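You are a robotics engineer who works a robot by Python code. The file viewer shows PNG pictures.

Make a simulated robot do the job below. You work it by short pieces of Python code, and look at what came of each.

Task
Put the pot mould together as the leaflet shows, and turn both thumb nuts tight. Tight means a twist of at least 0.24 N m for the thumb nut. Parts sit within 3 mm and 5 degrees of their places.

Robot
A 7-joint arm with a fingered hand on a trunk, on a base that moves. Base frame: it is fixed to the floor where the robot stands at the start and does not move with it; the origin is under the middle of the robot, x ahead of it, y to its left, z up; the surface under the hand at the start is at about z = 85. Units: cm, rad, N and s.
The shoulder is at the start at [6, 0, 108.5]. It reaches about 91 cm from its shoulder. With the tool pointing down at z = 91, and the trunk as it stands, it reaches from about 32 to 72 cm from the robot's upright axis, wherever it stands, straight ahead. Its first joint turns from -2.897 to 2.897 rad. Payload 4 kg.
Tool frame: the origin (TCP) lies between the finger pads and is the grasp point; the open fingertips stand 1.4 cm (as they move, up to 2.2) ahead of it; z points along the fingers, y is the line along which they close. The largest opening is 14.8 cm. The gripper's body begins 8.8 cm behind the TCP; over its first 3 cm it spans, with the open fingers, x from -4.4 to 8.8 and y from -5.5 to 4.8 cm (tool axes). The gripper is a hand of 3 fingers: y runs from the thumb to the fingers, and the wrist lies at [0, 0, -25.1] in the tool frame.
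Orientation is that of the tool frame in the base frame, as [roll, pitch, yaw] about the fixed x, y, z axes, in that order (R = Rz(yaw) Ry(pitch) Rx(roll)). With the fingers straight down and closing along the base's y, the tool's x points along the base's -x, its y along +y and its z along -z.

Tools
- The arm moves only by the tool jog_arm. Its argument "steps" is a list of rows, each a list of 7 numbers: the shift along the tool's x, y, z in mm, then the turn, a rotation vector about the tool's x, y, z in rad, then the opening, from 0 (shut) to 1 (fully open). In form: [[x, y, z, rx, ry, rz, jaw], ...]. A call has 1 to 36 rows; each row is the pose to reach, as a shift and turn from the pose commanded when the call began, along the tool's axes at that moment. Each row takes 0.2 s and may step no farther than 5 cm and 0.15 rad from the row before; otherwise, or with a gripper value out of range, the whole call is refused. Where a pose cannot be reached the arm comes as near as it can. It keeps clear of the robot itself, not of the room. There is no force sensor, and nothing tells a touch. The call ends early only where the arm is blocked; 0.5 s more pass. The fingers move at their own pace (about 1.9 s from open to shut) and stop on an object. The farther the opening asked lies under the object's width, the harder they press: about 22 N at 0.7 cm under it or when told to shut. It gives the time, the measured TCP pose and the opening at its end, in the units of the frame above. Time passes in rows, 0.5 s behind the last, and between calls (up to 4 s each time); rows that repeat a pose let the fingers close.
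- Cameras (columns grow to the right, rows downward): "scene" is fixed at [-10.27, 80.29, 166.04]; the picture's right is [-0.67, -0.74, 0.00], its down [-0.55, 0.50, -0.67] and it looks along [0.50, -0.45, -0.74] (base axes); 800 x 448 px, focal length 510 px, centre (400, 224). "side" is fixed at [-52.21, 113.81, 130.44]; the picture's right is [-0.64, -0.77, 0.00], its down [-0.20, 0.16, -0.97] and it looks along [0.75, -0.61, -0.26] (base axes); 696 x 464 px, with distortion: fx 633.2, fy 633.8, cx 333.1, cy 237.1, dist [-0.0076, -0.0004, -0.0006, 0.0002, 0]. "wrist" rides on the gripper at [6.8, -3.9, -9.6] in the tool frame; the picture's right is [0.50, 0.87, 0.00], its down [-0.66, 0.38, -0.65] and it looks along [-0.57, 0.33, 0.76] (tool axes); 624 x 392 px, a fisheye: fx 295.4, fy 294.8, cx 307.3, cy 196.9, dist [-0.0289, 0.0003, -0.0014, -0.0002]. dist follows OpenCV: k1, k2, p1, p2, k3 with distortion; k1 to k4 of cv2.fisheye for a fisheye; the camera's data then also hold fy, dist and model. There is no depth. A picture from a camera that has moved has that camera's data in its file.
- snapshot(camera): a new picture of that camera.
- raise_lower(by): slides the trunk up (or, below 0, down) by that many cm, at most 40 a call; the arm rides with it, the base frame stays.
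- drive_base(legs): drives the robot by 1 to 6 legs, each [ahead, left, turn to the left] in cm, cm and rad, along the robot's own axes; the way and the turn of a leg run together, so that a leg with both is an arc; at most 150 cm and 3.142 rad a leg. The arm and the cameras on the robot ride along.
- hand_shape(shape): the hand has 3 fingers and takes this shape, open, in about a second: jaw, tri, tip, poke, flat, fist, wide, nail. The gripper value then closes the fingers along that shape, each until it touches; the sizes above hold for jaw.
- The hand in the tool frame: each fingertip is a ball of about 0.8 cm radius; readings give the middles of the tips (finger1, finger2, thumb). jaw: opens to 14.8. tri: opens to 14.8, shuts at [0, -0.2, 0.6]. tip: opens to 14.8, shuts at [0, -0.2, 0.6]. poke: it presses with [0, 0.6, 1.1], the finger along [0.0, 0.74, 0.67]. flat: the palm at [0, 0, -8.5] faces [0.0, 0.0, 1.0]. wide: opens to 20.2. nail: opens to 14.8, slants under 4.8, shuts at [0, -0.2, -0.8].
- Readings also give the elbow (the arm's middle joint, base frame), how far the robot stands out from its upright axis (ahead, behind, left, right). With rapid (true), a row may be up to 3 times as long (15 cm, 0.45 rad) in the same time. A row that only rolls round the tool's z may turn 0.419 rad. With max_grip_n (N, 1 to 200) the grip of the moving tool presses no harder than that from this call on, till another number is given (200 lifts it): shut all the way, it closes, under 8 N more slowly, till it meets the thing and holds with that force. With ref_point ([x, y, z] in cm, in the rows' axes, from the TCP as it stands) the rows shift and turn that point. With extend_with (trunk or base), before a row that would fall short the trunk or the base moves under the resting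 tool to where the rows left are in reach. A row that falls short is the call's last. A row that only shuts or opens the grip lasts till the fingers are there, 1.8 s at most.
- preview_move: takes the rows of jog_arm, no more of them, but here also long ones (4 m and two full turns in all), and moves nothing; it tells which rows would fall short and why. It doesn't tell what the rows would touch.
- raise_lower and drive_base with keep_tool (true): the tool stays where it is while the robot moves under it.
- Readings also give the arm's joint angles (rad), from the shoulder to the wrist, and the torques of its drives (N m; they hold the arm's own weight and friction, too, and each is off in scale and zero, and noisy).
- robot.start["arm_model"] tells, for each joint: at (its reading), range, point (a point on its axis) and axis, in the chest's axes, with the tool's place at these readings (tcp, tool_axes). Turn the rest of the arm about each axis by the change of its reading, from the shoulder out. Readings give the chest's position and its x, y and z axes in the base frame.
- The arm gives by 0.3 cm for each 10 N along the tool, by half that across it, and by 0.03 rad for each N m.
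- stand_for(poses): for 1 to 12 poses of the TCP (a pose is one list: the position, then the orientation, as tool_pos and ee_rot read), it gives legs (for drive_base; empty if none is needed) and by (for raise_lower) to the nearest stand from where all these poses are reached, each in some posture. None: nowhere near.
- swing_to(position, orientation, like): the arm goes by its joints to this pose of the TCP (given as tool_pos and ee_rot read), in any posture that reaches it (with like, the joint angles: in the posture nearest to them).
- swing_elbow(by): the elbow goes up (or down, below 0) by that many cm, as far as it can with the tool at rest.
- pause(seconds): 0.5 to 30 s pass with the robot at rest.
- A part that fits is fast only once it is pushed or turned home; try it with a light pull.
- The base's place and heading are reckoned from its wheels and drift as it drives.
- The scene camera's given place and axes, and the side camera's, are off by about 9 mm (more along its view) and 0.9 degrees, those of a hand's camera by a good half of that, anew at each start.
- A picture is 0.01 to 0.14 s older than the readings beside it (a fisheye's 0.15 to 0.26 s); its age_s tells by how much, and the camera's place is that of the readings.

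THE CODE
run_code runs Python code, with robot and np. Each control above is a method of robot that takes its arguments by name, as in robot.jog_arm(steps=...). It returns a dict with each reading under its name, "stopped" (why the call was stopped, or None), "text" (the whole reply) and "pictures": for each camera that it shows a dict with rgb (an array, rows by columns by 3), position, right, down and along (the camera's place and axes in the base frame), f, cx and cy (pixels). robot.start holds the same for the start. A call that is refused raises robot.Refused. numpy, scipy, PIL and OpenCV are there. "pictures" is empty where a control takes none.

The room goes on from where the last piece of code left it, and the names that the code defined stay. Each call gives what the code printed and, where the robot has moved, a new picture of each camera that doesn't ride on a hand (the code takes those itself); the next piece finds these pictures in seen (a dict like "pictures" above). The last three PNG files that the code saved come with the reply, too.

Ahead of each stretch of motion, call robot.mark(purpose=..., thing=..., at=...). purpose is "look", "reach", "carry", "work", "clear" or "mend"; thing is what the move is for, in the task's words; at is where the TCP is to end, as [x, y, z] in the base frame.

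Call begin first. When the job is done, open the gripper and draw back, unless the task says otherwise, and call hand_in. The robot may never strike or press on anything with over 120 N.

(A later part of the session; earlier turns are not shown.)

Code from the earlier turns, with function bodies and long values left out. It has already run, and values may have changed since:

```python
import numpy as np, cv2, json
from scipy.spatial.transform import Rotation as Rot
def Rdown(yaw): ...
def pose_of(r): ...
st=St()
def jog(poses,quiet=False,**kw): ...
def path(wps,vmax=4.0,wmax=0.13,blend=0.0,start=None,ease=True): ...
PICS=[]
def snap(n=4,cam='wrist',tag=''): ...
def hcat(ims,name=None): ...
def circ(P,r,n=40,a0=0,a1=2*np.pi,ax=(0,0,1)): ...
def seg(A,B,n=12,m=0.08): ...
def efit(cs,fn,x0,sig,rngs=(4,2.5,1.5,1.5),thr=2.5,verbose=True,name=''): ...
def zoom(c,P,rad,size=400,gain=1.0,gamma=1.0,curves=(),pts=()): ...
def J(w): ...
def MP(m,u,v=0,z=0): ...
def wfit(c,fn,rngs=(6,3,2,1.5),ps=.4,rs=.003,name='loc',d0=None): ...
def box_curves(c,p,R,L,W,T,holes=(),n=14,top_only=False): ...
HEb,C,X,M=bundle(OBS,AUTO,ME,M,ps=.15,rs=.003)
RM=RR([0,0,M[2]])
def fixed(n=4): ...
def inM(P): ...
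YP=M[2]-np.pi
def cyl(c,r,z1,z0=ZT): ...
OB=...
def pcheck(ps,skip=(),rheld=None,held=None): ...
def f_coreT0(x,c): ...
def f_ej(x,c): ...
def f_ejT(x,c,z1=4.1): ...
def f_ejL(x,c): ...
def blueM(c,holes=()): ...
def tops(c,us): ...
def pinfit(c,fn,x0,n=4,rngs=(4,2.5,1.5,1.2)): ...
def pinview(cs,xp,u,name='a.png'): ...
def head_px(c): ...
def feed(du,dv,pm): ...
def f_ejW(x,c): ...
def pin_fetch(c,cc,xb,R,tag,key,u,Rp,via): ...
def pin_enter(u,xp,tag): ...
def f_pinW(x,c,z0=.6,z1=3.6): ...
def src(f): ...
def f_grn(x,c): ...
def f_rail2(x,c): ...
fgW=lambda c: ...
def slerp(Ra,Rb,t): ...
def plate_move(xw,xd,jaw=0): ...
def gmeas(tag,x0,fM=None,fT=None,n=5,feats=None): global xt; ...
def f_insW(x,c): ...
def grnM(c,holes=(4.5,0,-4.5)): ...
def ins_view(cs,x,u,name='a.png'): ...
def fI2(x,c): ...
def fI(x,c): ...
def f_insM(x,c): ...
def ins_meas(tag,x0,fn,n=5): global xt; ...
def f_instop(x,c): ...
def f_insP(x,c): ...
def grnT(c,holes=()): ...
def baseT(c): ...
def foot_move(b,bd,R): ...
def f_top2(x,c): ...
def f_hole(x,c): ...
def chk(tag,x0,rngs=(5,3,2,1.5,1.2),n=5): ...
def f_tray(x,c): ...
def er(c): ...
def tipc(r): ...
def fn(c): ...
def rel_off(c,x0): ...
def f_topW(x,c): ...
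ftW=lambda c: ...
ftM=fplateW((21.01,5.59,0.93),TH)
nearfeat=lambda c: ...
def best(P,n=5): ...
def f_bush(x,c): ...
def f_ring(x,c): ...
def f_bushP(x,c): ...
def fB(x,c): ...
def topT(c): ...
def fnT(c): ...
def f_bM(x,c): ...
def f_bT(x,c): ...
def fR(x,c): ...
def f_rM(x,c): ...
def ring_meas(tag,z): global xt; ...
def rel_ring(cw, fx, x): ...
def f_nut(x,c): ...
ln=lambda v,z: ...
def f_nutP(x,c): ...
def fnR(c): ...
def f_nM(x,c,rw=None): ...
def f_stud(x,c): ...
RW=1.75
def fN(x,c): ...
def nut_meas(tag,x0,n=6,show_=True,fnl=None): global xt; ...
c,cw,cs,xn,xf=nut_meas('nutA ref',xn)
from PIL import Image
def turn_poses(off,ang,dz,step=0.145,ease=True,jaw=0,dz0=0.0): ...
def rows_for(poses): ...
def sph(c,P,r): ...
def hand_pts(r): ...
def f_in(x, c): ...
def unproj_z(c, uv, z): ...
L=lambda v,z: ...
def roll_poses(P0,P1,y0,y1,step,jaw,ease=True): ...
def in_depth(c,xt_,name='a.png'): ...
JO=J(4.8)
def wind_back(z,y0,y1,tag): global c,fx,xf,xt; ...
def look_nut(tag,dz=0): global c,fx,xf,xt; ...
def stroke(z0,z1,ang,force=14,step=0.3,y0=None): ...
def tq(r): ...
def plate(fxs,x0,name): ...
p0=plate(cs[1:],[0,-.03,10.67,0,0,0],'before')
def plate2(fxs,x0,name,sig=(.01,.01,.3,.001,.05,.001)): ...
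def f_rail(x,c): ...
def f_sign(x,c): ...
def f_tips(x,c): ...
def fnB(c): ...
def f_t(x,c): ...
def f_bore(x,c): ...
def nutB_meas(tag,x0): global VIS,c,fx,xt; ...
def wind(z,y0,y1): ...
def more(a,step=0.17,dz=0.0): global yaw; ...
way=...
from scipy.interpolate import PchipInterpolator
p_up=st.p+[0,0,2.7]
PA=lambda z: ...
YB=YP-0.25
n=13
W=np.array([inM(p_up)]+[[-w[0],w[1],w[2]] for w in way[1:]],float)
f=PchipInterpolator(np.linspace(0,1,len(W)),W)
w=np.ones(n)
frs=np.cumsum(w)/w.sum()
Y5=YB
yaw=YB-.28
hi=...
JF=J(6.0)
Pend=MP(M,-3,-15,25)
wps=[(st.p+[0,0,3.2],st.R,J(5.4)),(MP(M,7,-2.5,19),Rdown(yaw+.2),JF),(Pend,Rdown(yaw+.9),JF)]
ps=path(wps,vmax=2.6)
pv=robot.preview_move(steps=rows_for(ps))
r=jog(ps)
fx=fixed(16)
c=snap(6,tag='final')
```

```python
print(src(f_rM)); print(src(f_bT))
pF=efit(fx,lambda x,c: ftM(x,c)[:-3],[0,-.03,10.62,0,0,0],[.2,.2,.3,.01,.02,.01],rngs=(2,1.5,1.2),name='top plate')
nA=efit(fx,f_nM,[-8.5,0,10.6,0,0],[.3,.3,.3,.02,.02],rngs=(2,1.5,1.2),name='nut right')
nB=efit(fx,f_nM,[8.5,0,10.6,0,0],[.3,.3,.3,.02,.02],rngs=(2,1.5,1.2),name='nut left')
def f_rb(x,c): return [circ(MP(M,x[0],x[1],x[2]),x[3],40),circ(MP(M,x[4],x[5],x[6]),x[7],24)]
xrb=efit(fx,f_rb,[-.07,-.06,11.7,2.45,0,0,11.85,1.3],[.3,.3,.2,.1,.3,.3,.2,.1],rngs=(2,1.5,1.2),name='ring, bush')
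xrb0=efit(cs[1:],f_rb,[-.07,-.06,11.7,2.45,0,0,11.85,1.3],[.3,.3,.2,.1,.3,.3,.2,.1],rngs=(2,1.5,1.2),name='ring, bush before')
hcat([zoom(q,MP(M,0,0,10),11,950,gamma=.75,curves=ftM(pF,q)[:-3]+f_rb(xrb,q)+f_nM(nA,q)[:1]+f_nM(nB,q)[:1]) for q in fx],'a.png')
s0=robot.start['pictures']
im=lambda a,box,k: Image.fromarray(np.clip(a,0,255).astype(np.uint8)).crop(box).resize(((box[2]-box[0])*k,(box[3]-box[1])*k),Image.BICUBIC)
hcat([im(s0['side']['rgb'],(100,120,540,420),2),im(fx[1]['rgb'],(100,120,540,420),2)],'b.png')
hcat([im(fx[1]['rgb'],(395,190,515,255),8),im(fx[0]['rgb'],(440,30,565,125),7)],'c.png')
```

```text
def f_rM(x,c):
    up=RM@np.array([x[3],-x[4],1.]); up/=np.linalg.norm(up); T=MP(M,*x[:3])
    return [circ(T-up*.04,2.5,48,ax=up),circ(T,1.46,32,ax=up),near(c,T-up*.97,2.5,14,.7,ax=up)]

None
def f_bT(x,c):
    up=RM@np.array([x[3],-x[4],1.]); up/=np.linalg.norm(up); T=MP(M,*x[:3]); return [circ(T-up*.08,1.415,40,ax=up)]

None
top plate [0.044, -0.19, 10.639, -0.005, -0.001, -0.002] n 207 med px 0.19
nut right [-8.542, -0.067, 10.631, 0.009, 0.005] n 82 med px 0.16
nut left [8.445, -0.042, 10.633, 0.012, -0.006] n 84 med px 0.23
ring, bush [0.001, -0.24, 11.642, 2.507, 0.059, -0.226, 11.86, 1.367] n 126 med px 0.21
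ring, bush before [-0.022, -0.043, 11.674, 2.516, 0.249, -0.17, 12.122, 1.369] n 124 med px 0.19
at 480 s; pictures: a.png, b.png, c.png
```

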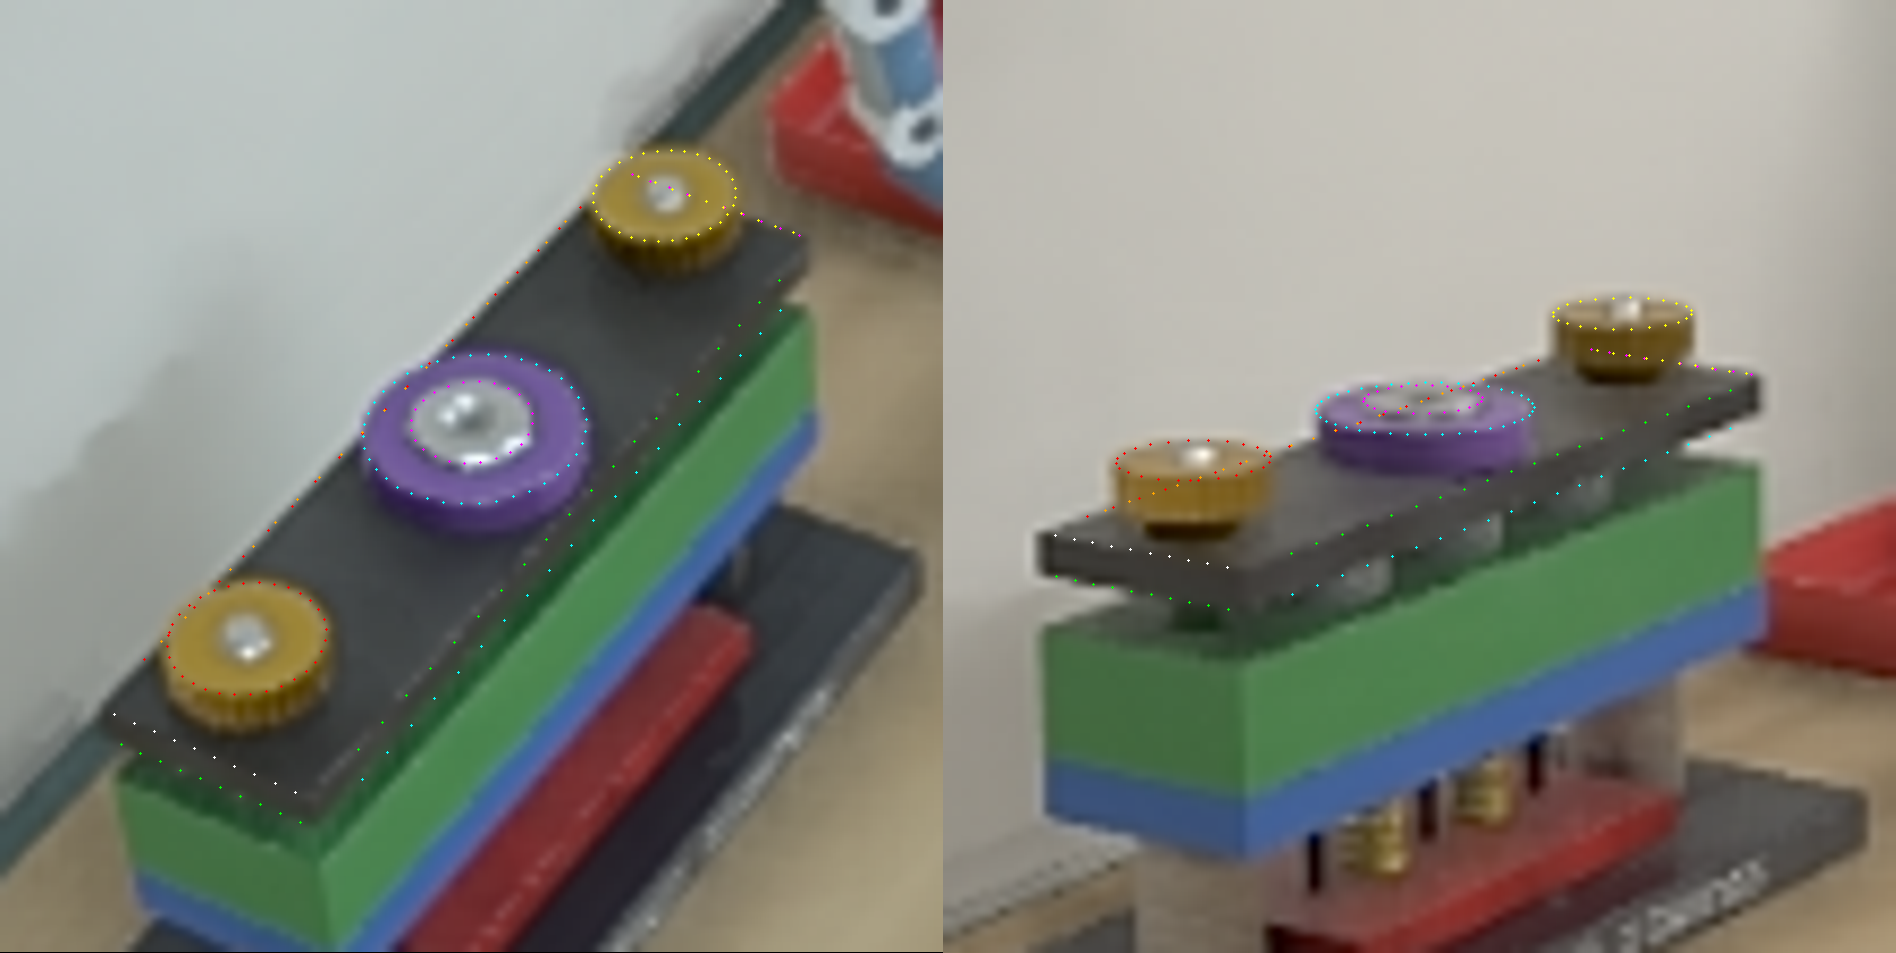

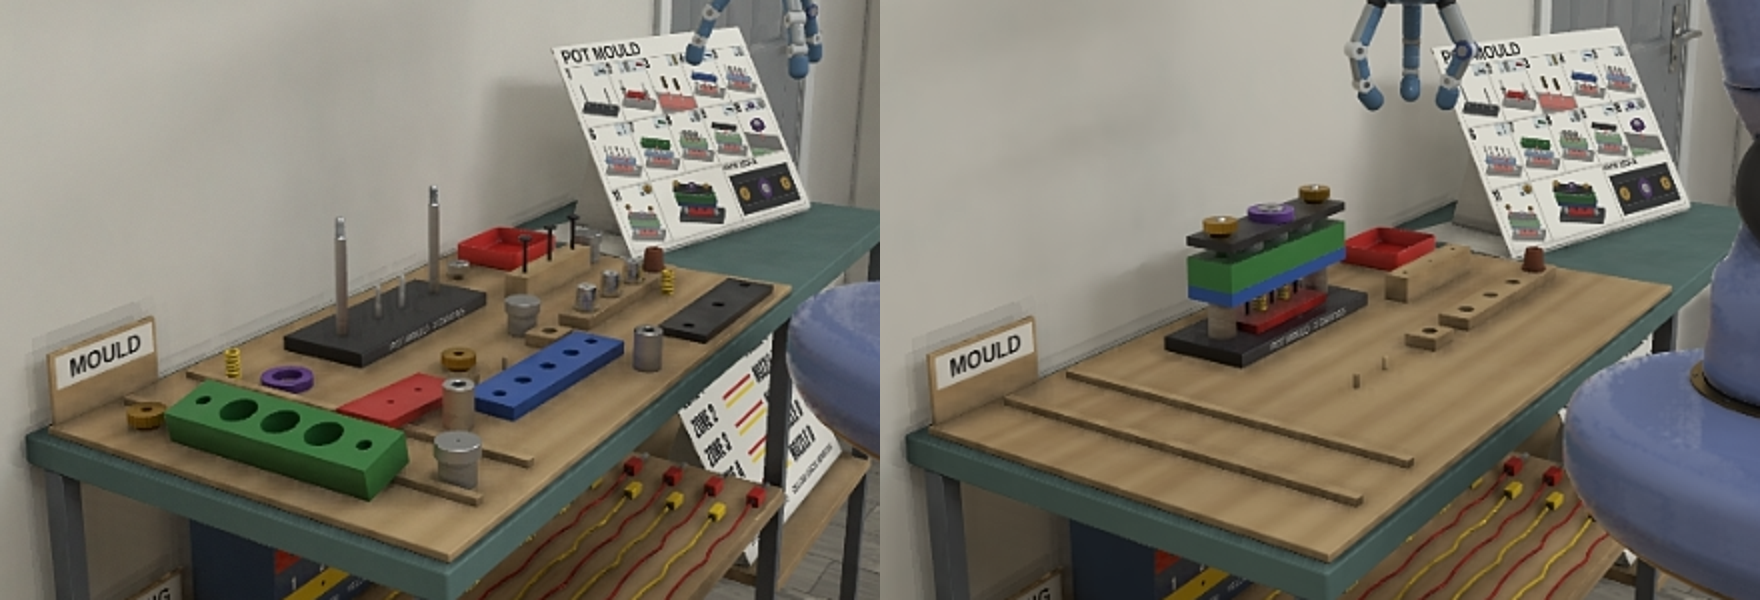

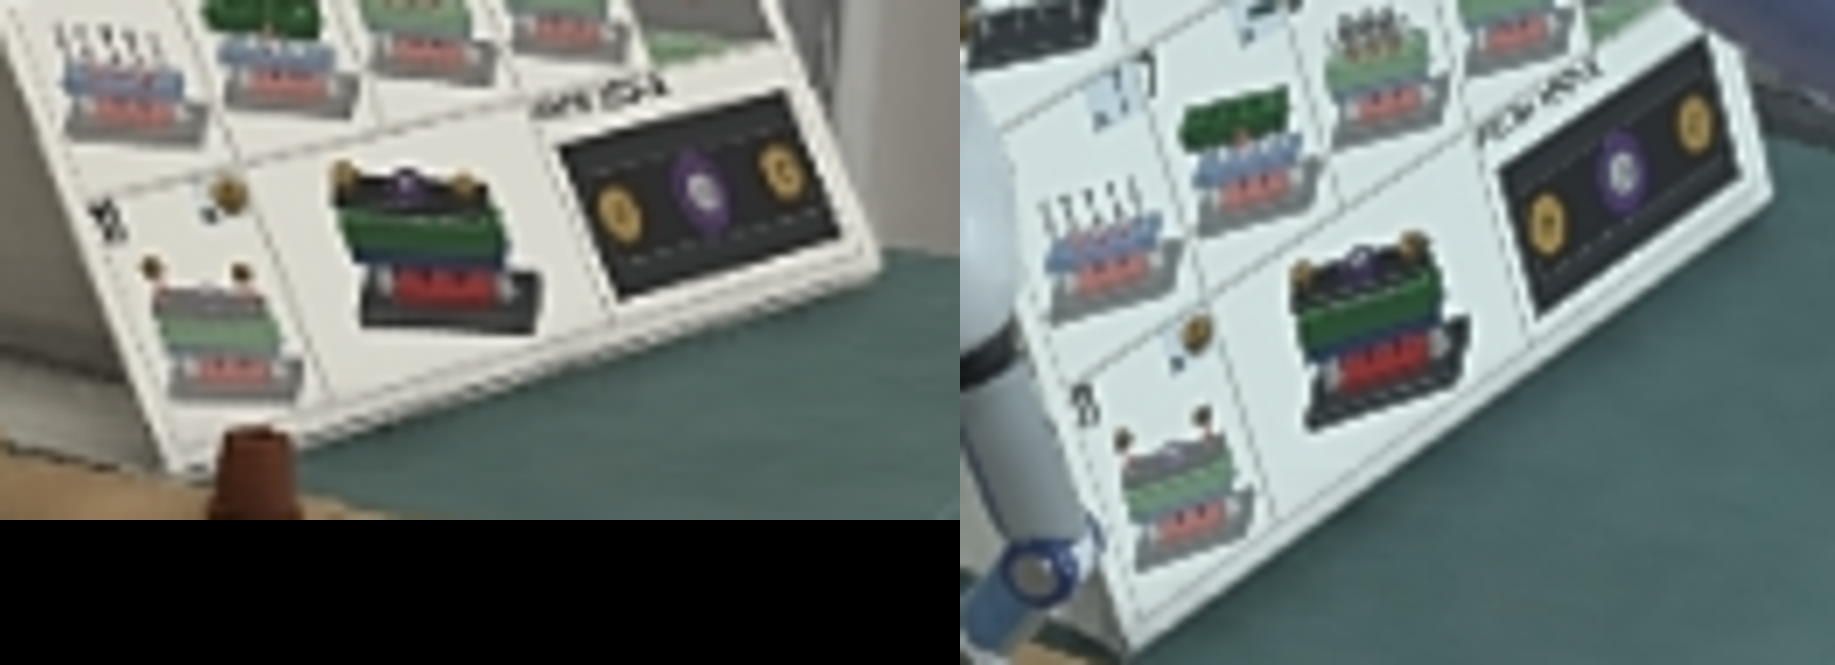

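```python
qs=[q for q in PICS if q['tag'] in('nutB again','nutB tight')]
m=M
def fnL(c):
    b=[seg(MP(m,m[4],-m[5]+.5),MP(m,m[4],m[5]-.5),24),seg(MP(m,m[4]-.5,-m[5]),MP(m,m[4]-3,-m[5]),8),seg(MP(m,m[4]-.5,m[5]),MP(m,m[4]-3,m[5]),8)]
    return b+[circ(MP(M,8.5,0,12.2),RW,60)]
ims=[]; cws=[]
for q in qs:
    w_=wfit(q,fnL,rngs=(8,5,3,2,1.5),ps=.5,rs=.005); cws.append(w_)
    ims.append(zoom(w_,MP(M,6.5,0,10),11,950,gamma=.6,curves=fnL(w_)+box_curves(w_,MP(M,0,0,10.63),RM,21.0,5.6,1.0,[],n=40,top_only=True)+[circ(MP(M,0,0,11.66),2.5,60),circ(MP(M,0,0,11.8),1.415,40)]))
hcat(ims,'a.png')
```

```text
loc shift [ 0.09  0.49 -0.2 ] rot [-29.36  -4.94  -1.22] n 98 med px 0.26 tcp(map) [49.7  47.08 99.77]
loc shift [ 0.26 -0.07 -0.31] rot [-33.67  -6.06   2.43] n 93 med px 0.21 tcp(map) [49.8  47.15 99.54]
at 480 s; pictures: a.png
```

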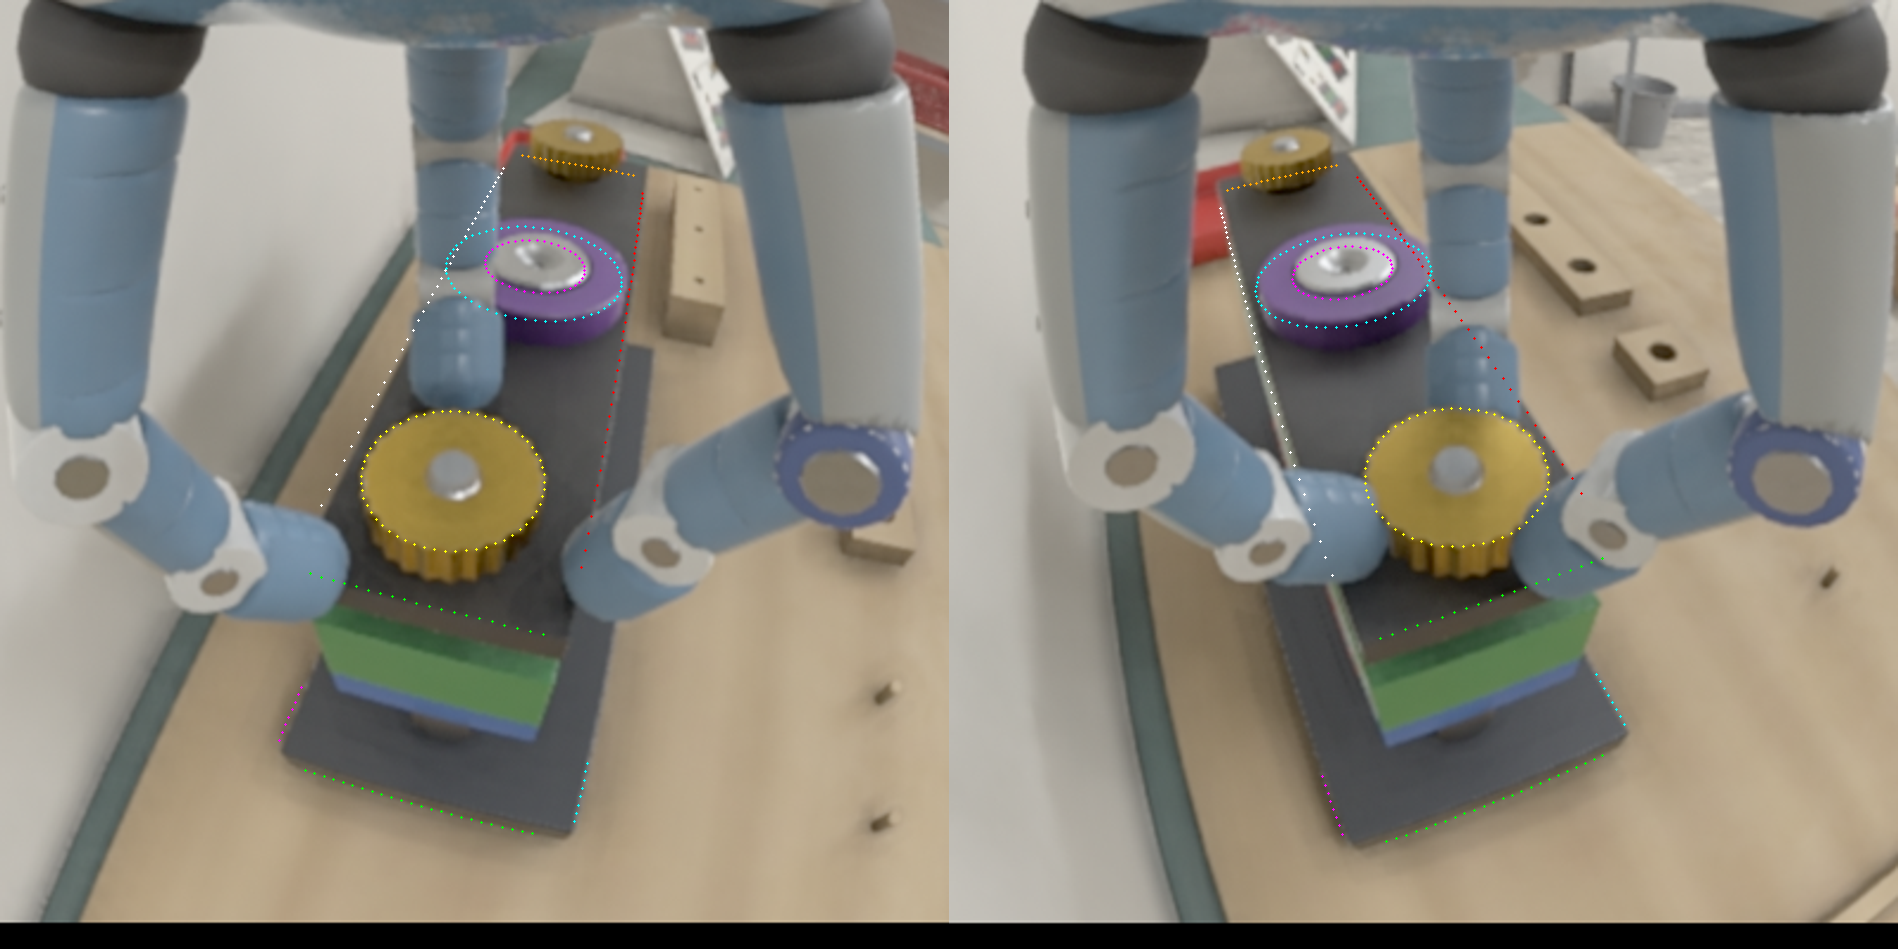

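```python
def fnL(c):
    b=[seg(MP(m,m[4]-.5,-m[5]),MP(m,m[4]-3,-m[5]),8),seg(MP(m,m[4]-.5,m[5]),MP(m,m[4]-3,m[5]),8)]
    return b+[circ(MP(M,8.5,0,12.2),RW,60),circ(MP(M,-8.5,0,12.2),1.73,48)]
ims=[]
for k,q in enumerate(qs):
    w_=wfit(q,fnL,rngs=(5,3,2,1.5),ps=.5,rs=.003)
    def frb(x,c):
        A=circ(MP(M,x[0],x[1],11.62),2.5,72); B=circ(MP(M,x[2],x[3],11.78),1.415,48)
        if k==0:
            def keep(Z,cn):
                vv=np.array([inM(p)[1] for p in circ(MP(M,0,0,0),1,len(Z))]); ok=vv<cn; i0=np.where(ok&~np.roll(ok,1))[0][0]; return np.roll(Z,-i0,0)[:ok.sum()]
            return [keep(A,.2),keep(B,.5)]
        return [A,B]
    x=efit([w_],frb,[0,-.15,0,-.15],[.3]*4,rngs=(3,2,1.5),name='ring u,v; bush u,v')
    fp=lambda x,c:[seg(MP(M,u0,x[0]+s*2.8,10.63),MP(M,u1,x[0]+s*2.8,10.63),14) for s,u0,u1 in(((-1,4,8),(-1,-9,-4),(1,7,9)) if k==0 else ((1,-8,6),(-1,-9,-5)))]
    y=efit([w_],fp,[-.15],[.3],rngs=(2,1.5),name='plate v')
    ims.append(zoom(w_,MP(M,2,0,11),7,950,gamma=.6,curves=fnL(w_)+frb(x,w_)+fp(y,w_)))
hcat(ims,'a.png')
```

```text
loc shift [0.07 0.21 0.26] rot [7.46 0.65 0.32] n 124 med px 0.29 tcp(map) [49.63 47.18 99.94]
ring u,v; bush u,v [-0.013, -0.178, 0.027, -0.117] n 72 med px 0.23
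plate v [-0.085] n 42 med px 0.36
loc shift [ 0.39 -0.31  0.14] rot [2.31 4.94 2.15] n 111 med px 0.30 tcp(map) [49.82 47.28 99.69]
ring u,v; bush u,v [-0.038, -0.076, 0.015, -0.087] n 117 med px 0.20
plate v [-0.023] n 28 med px 0.08
at 480 s; pictures: a.png
```

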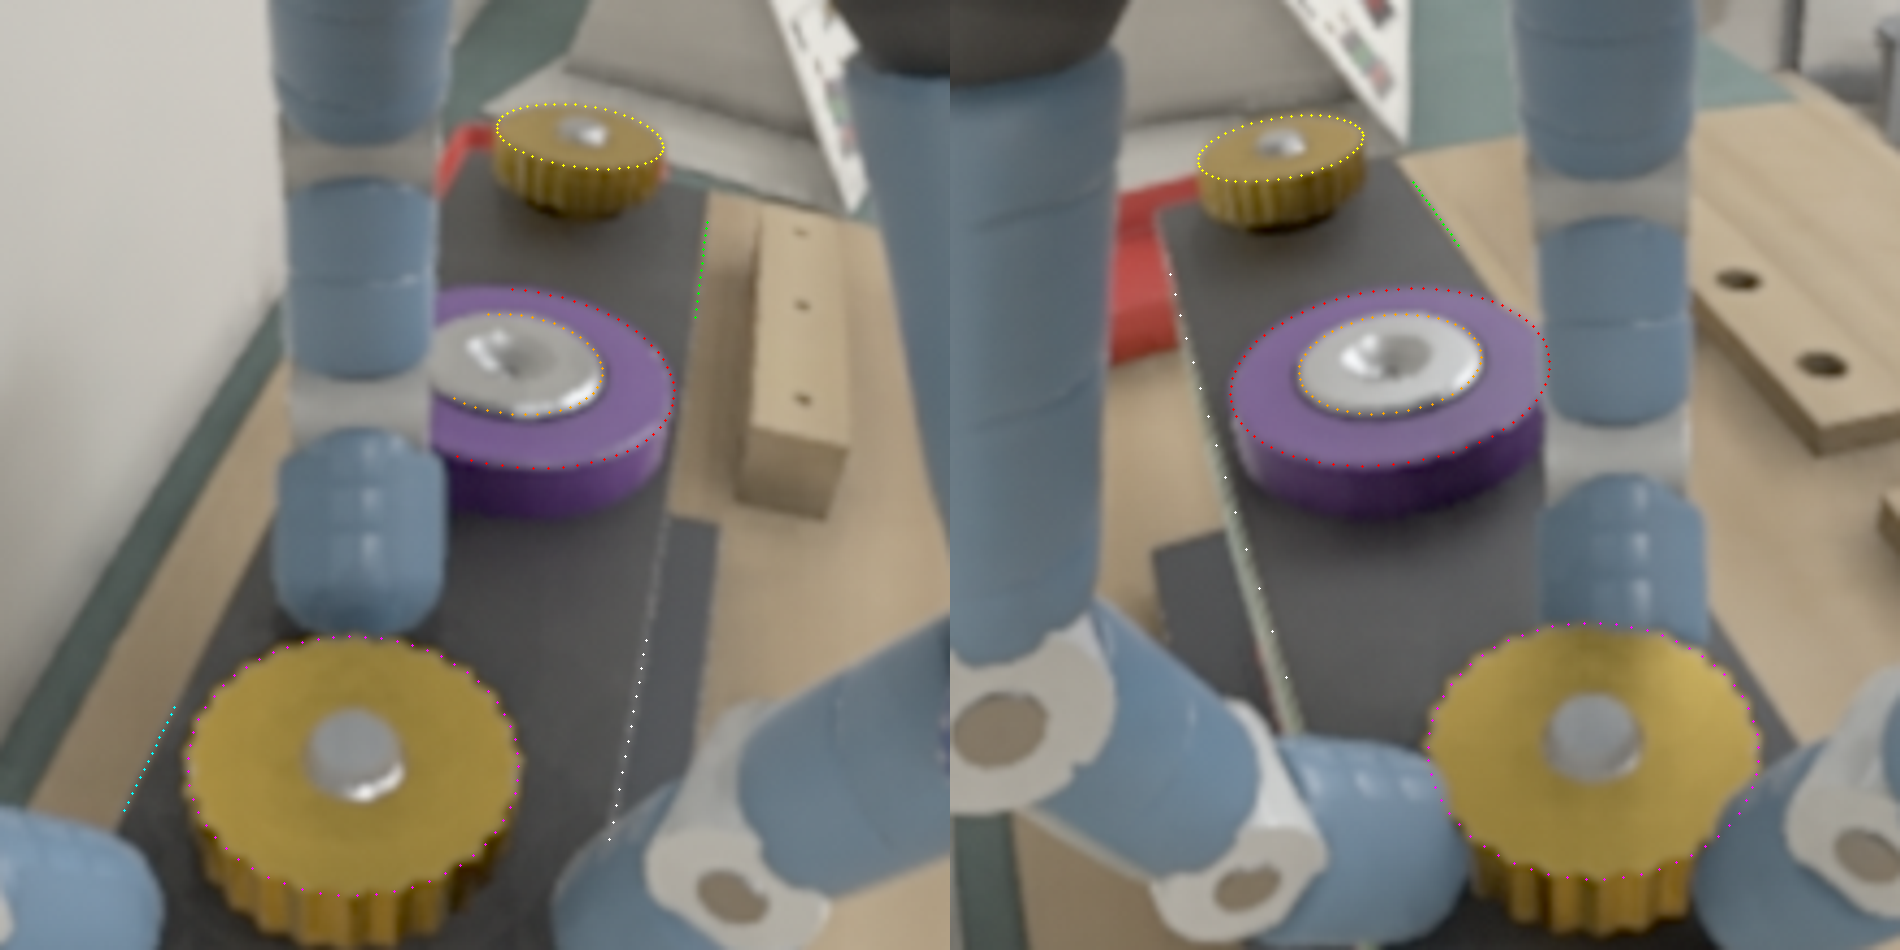

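Request:
hand_in()

```text
Handed in.
```

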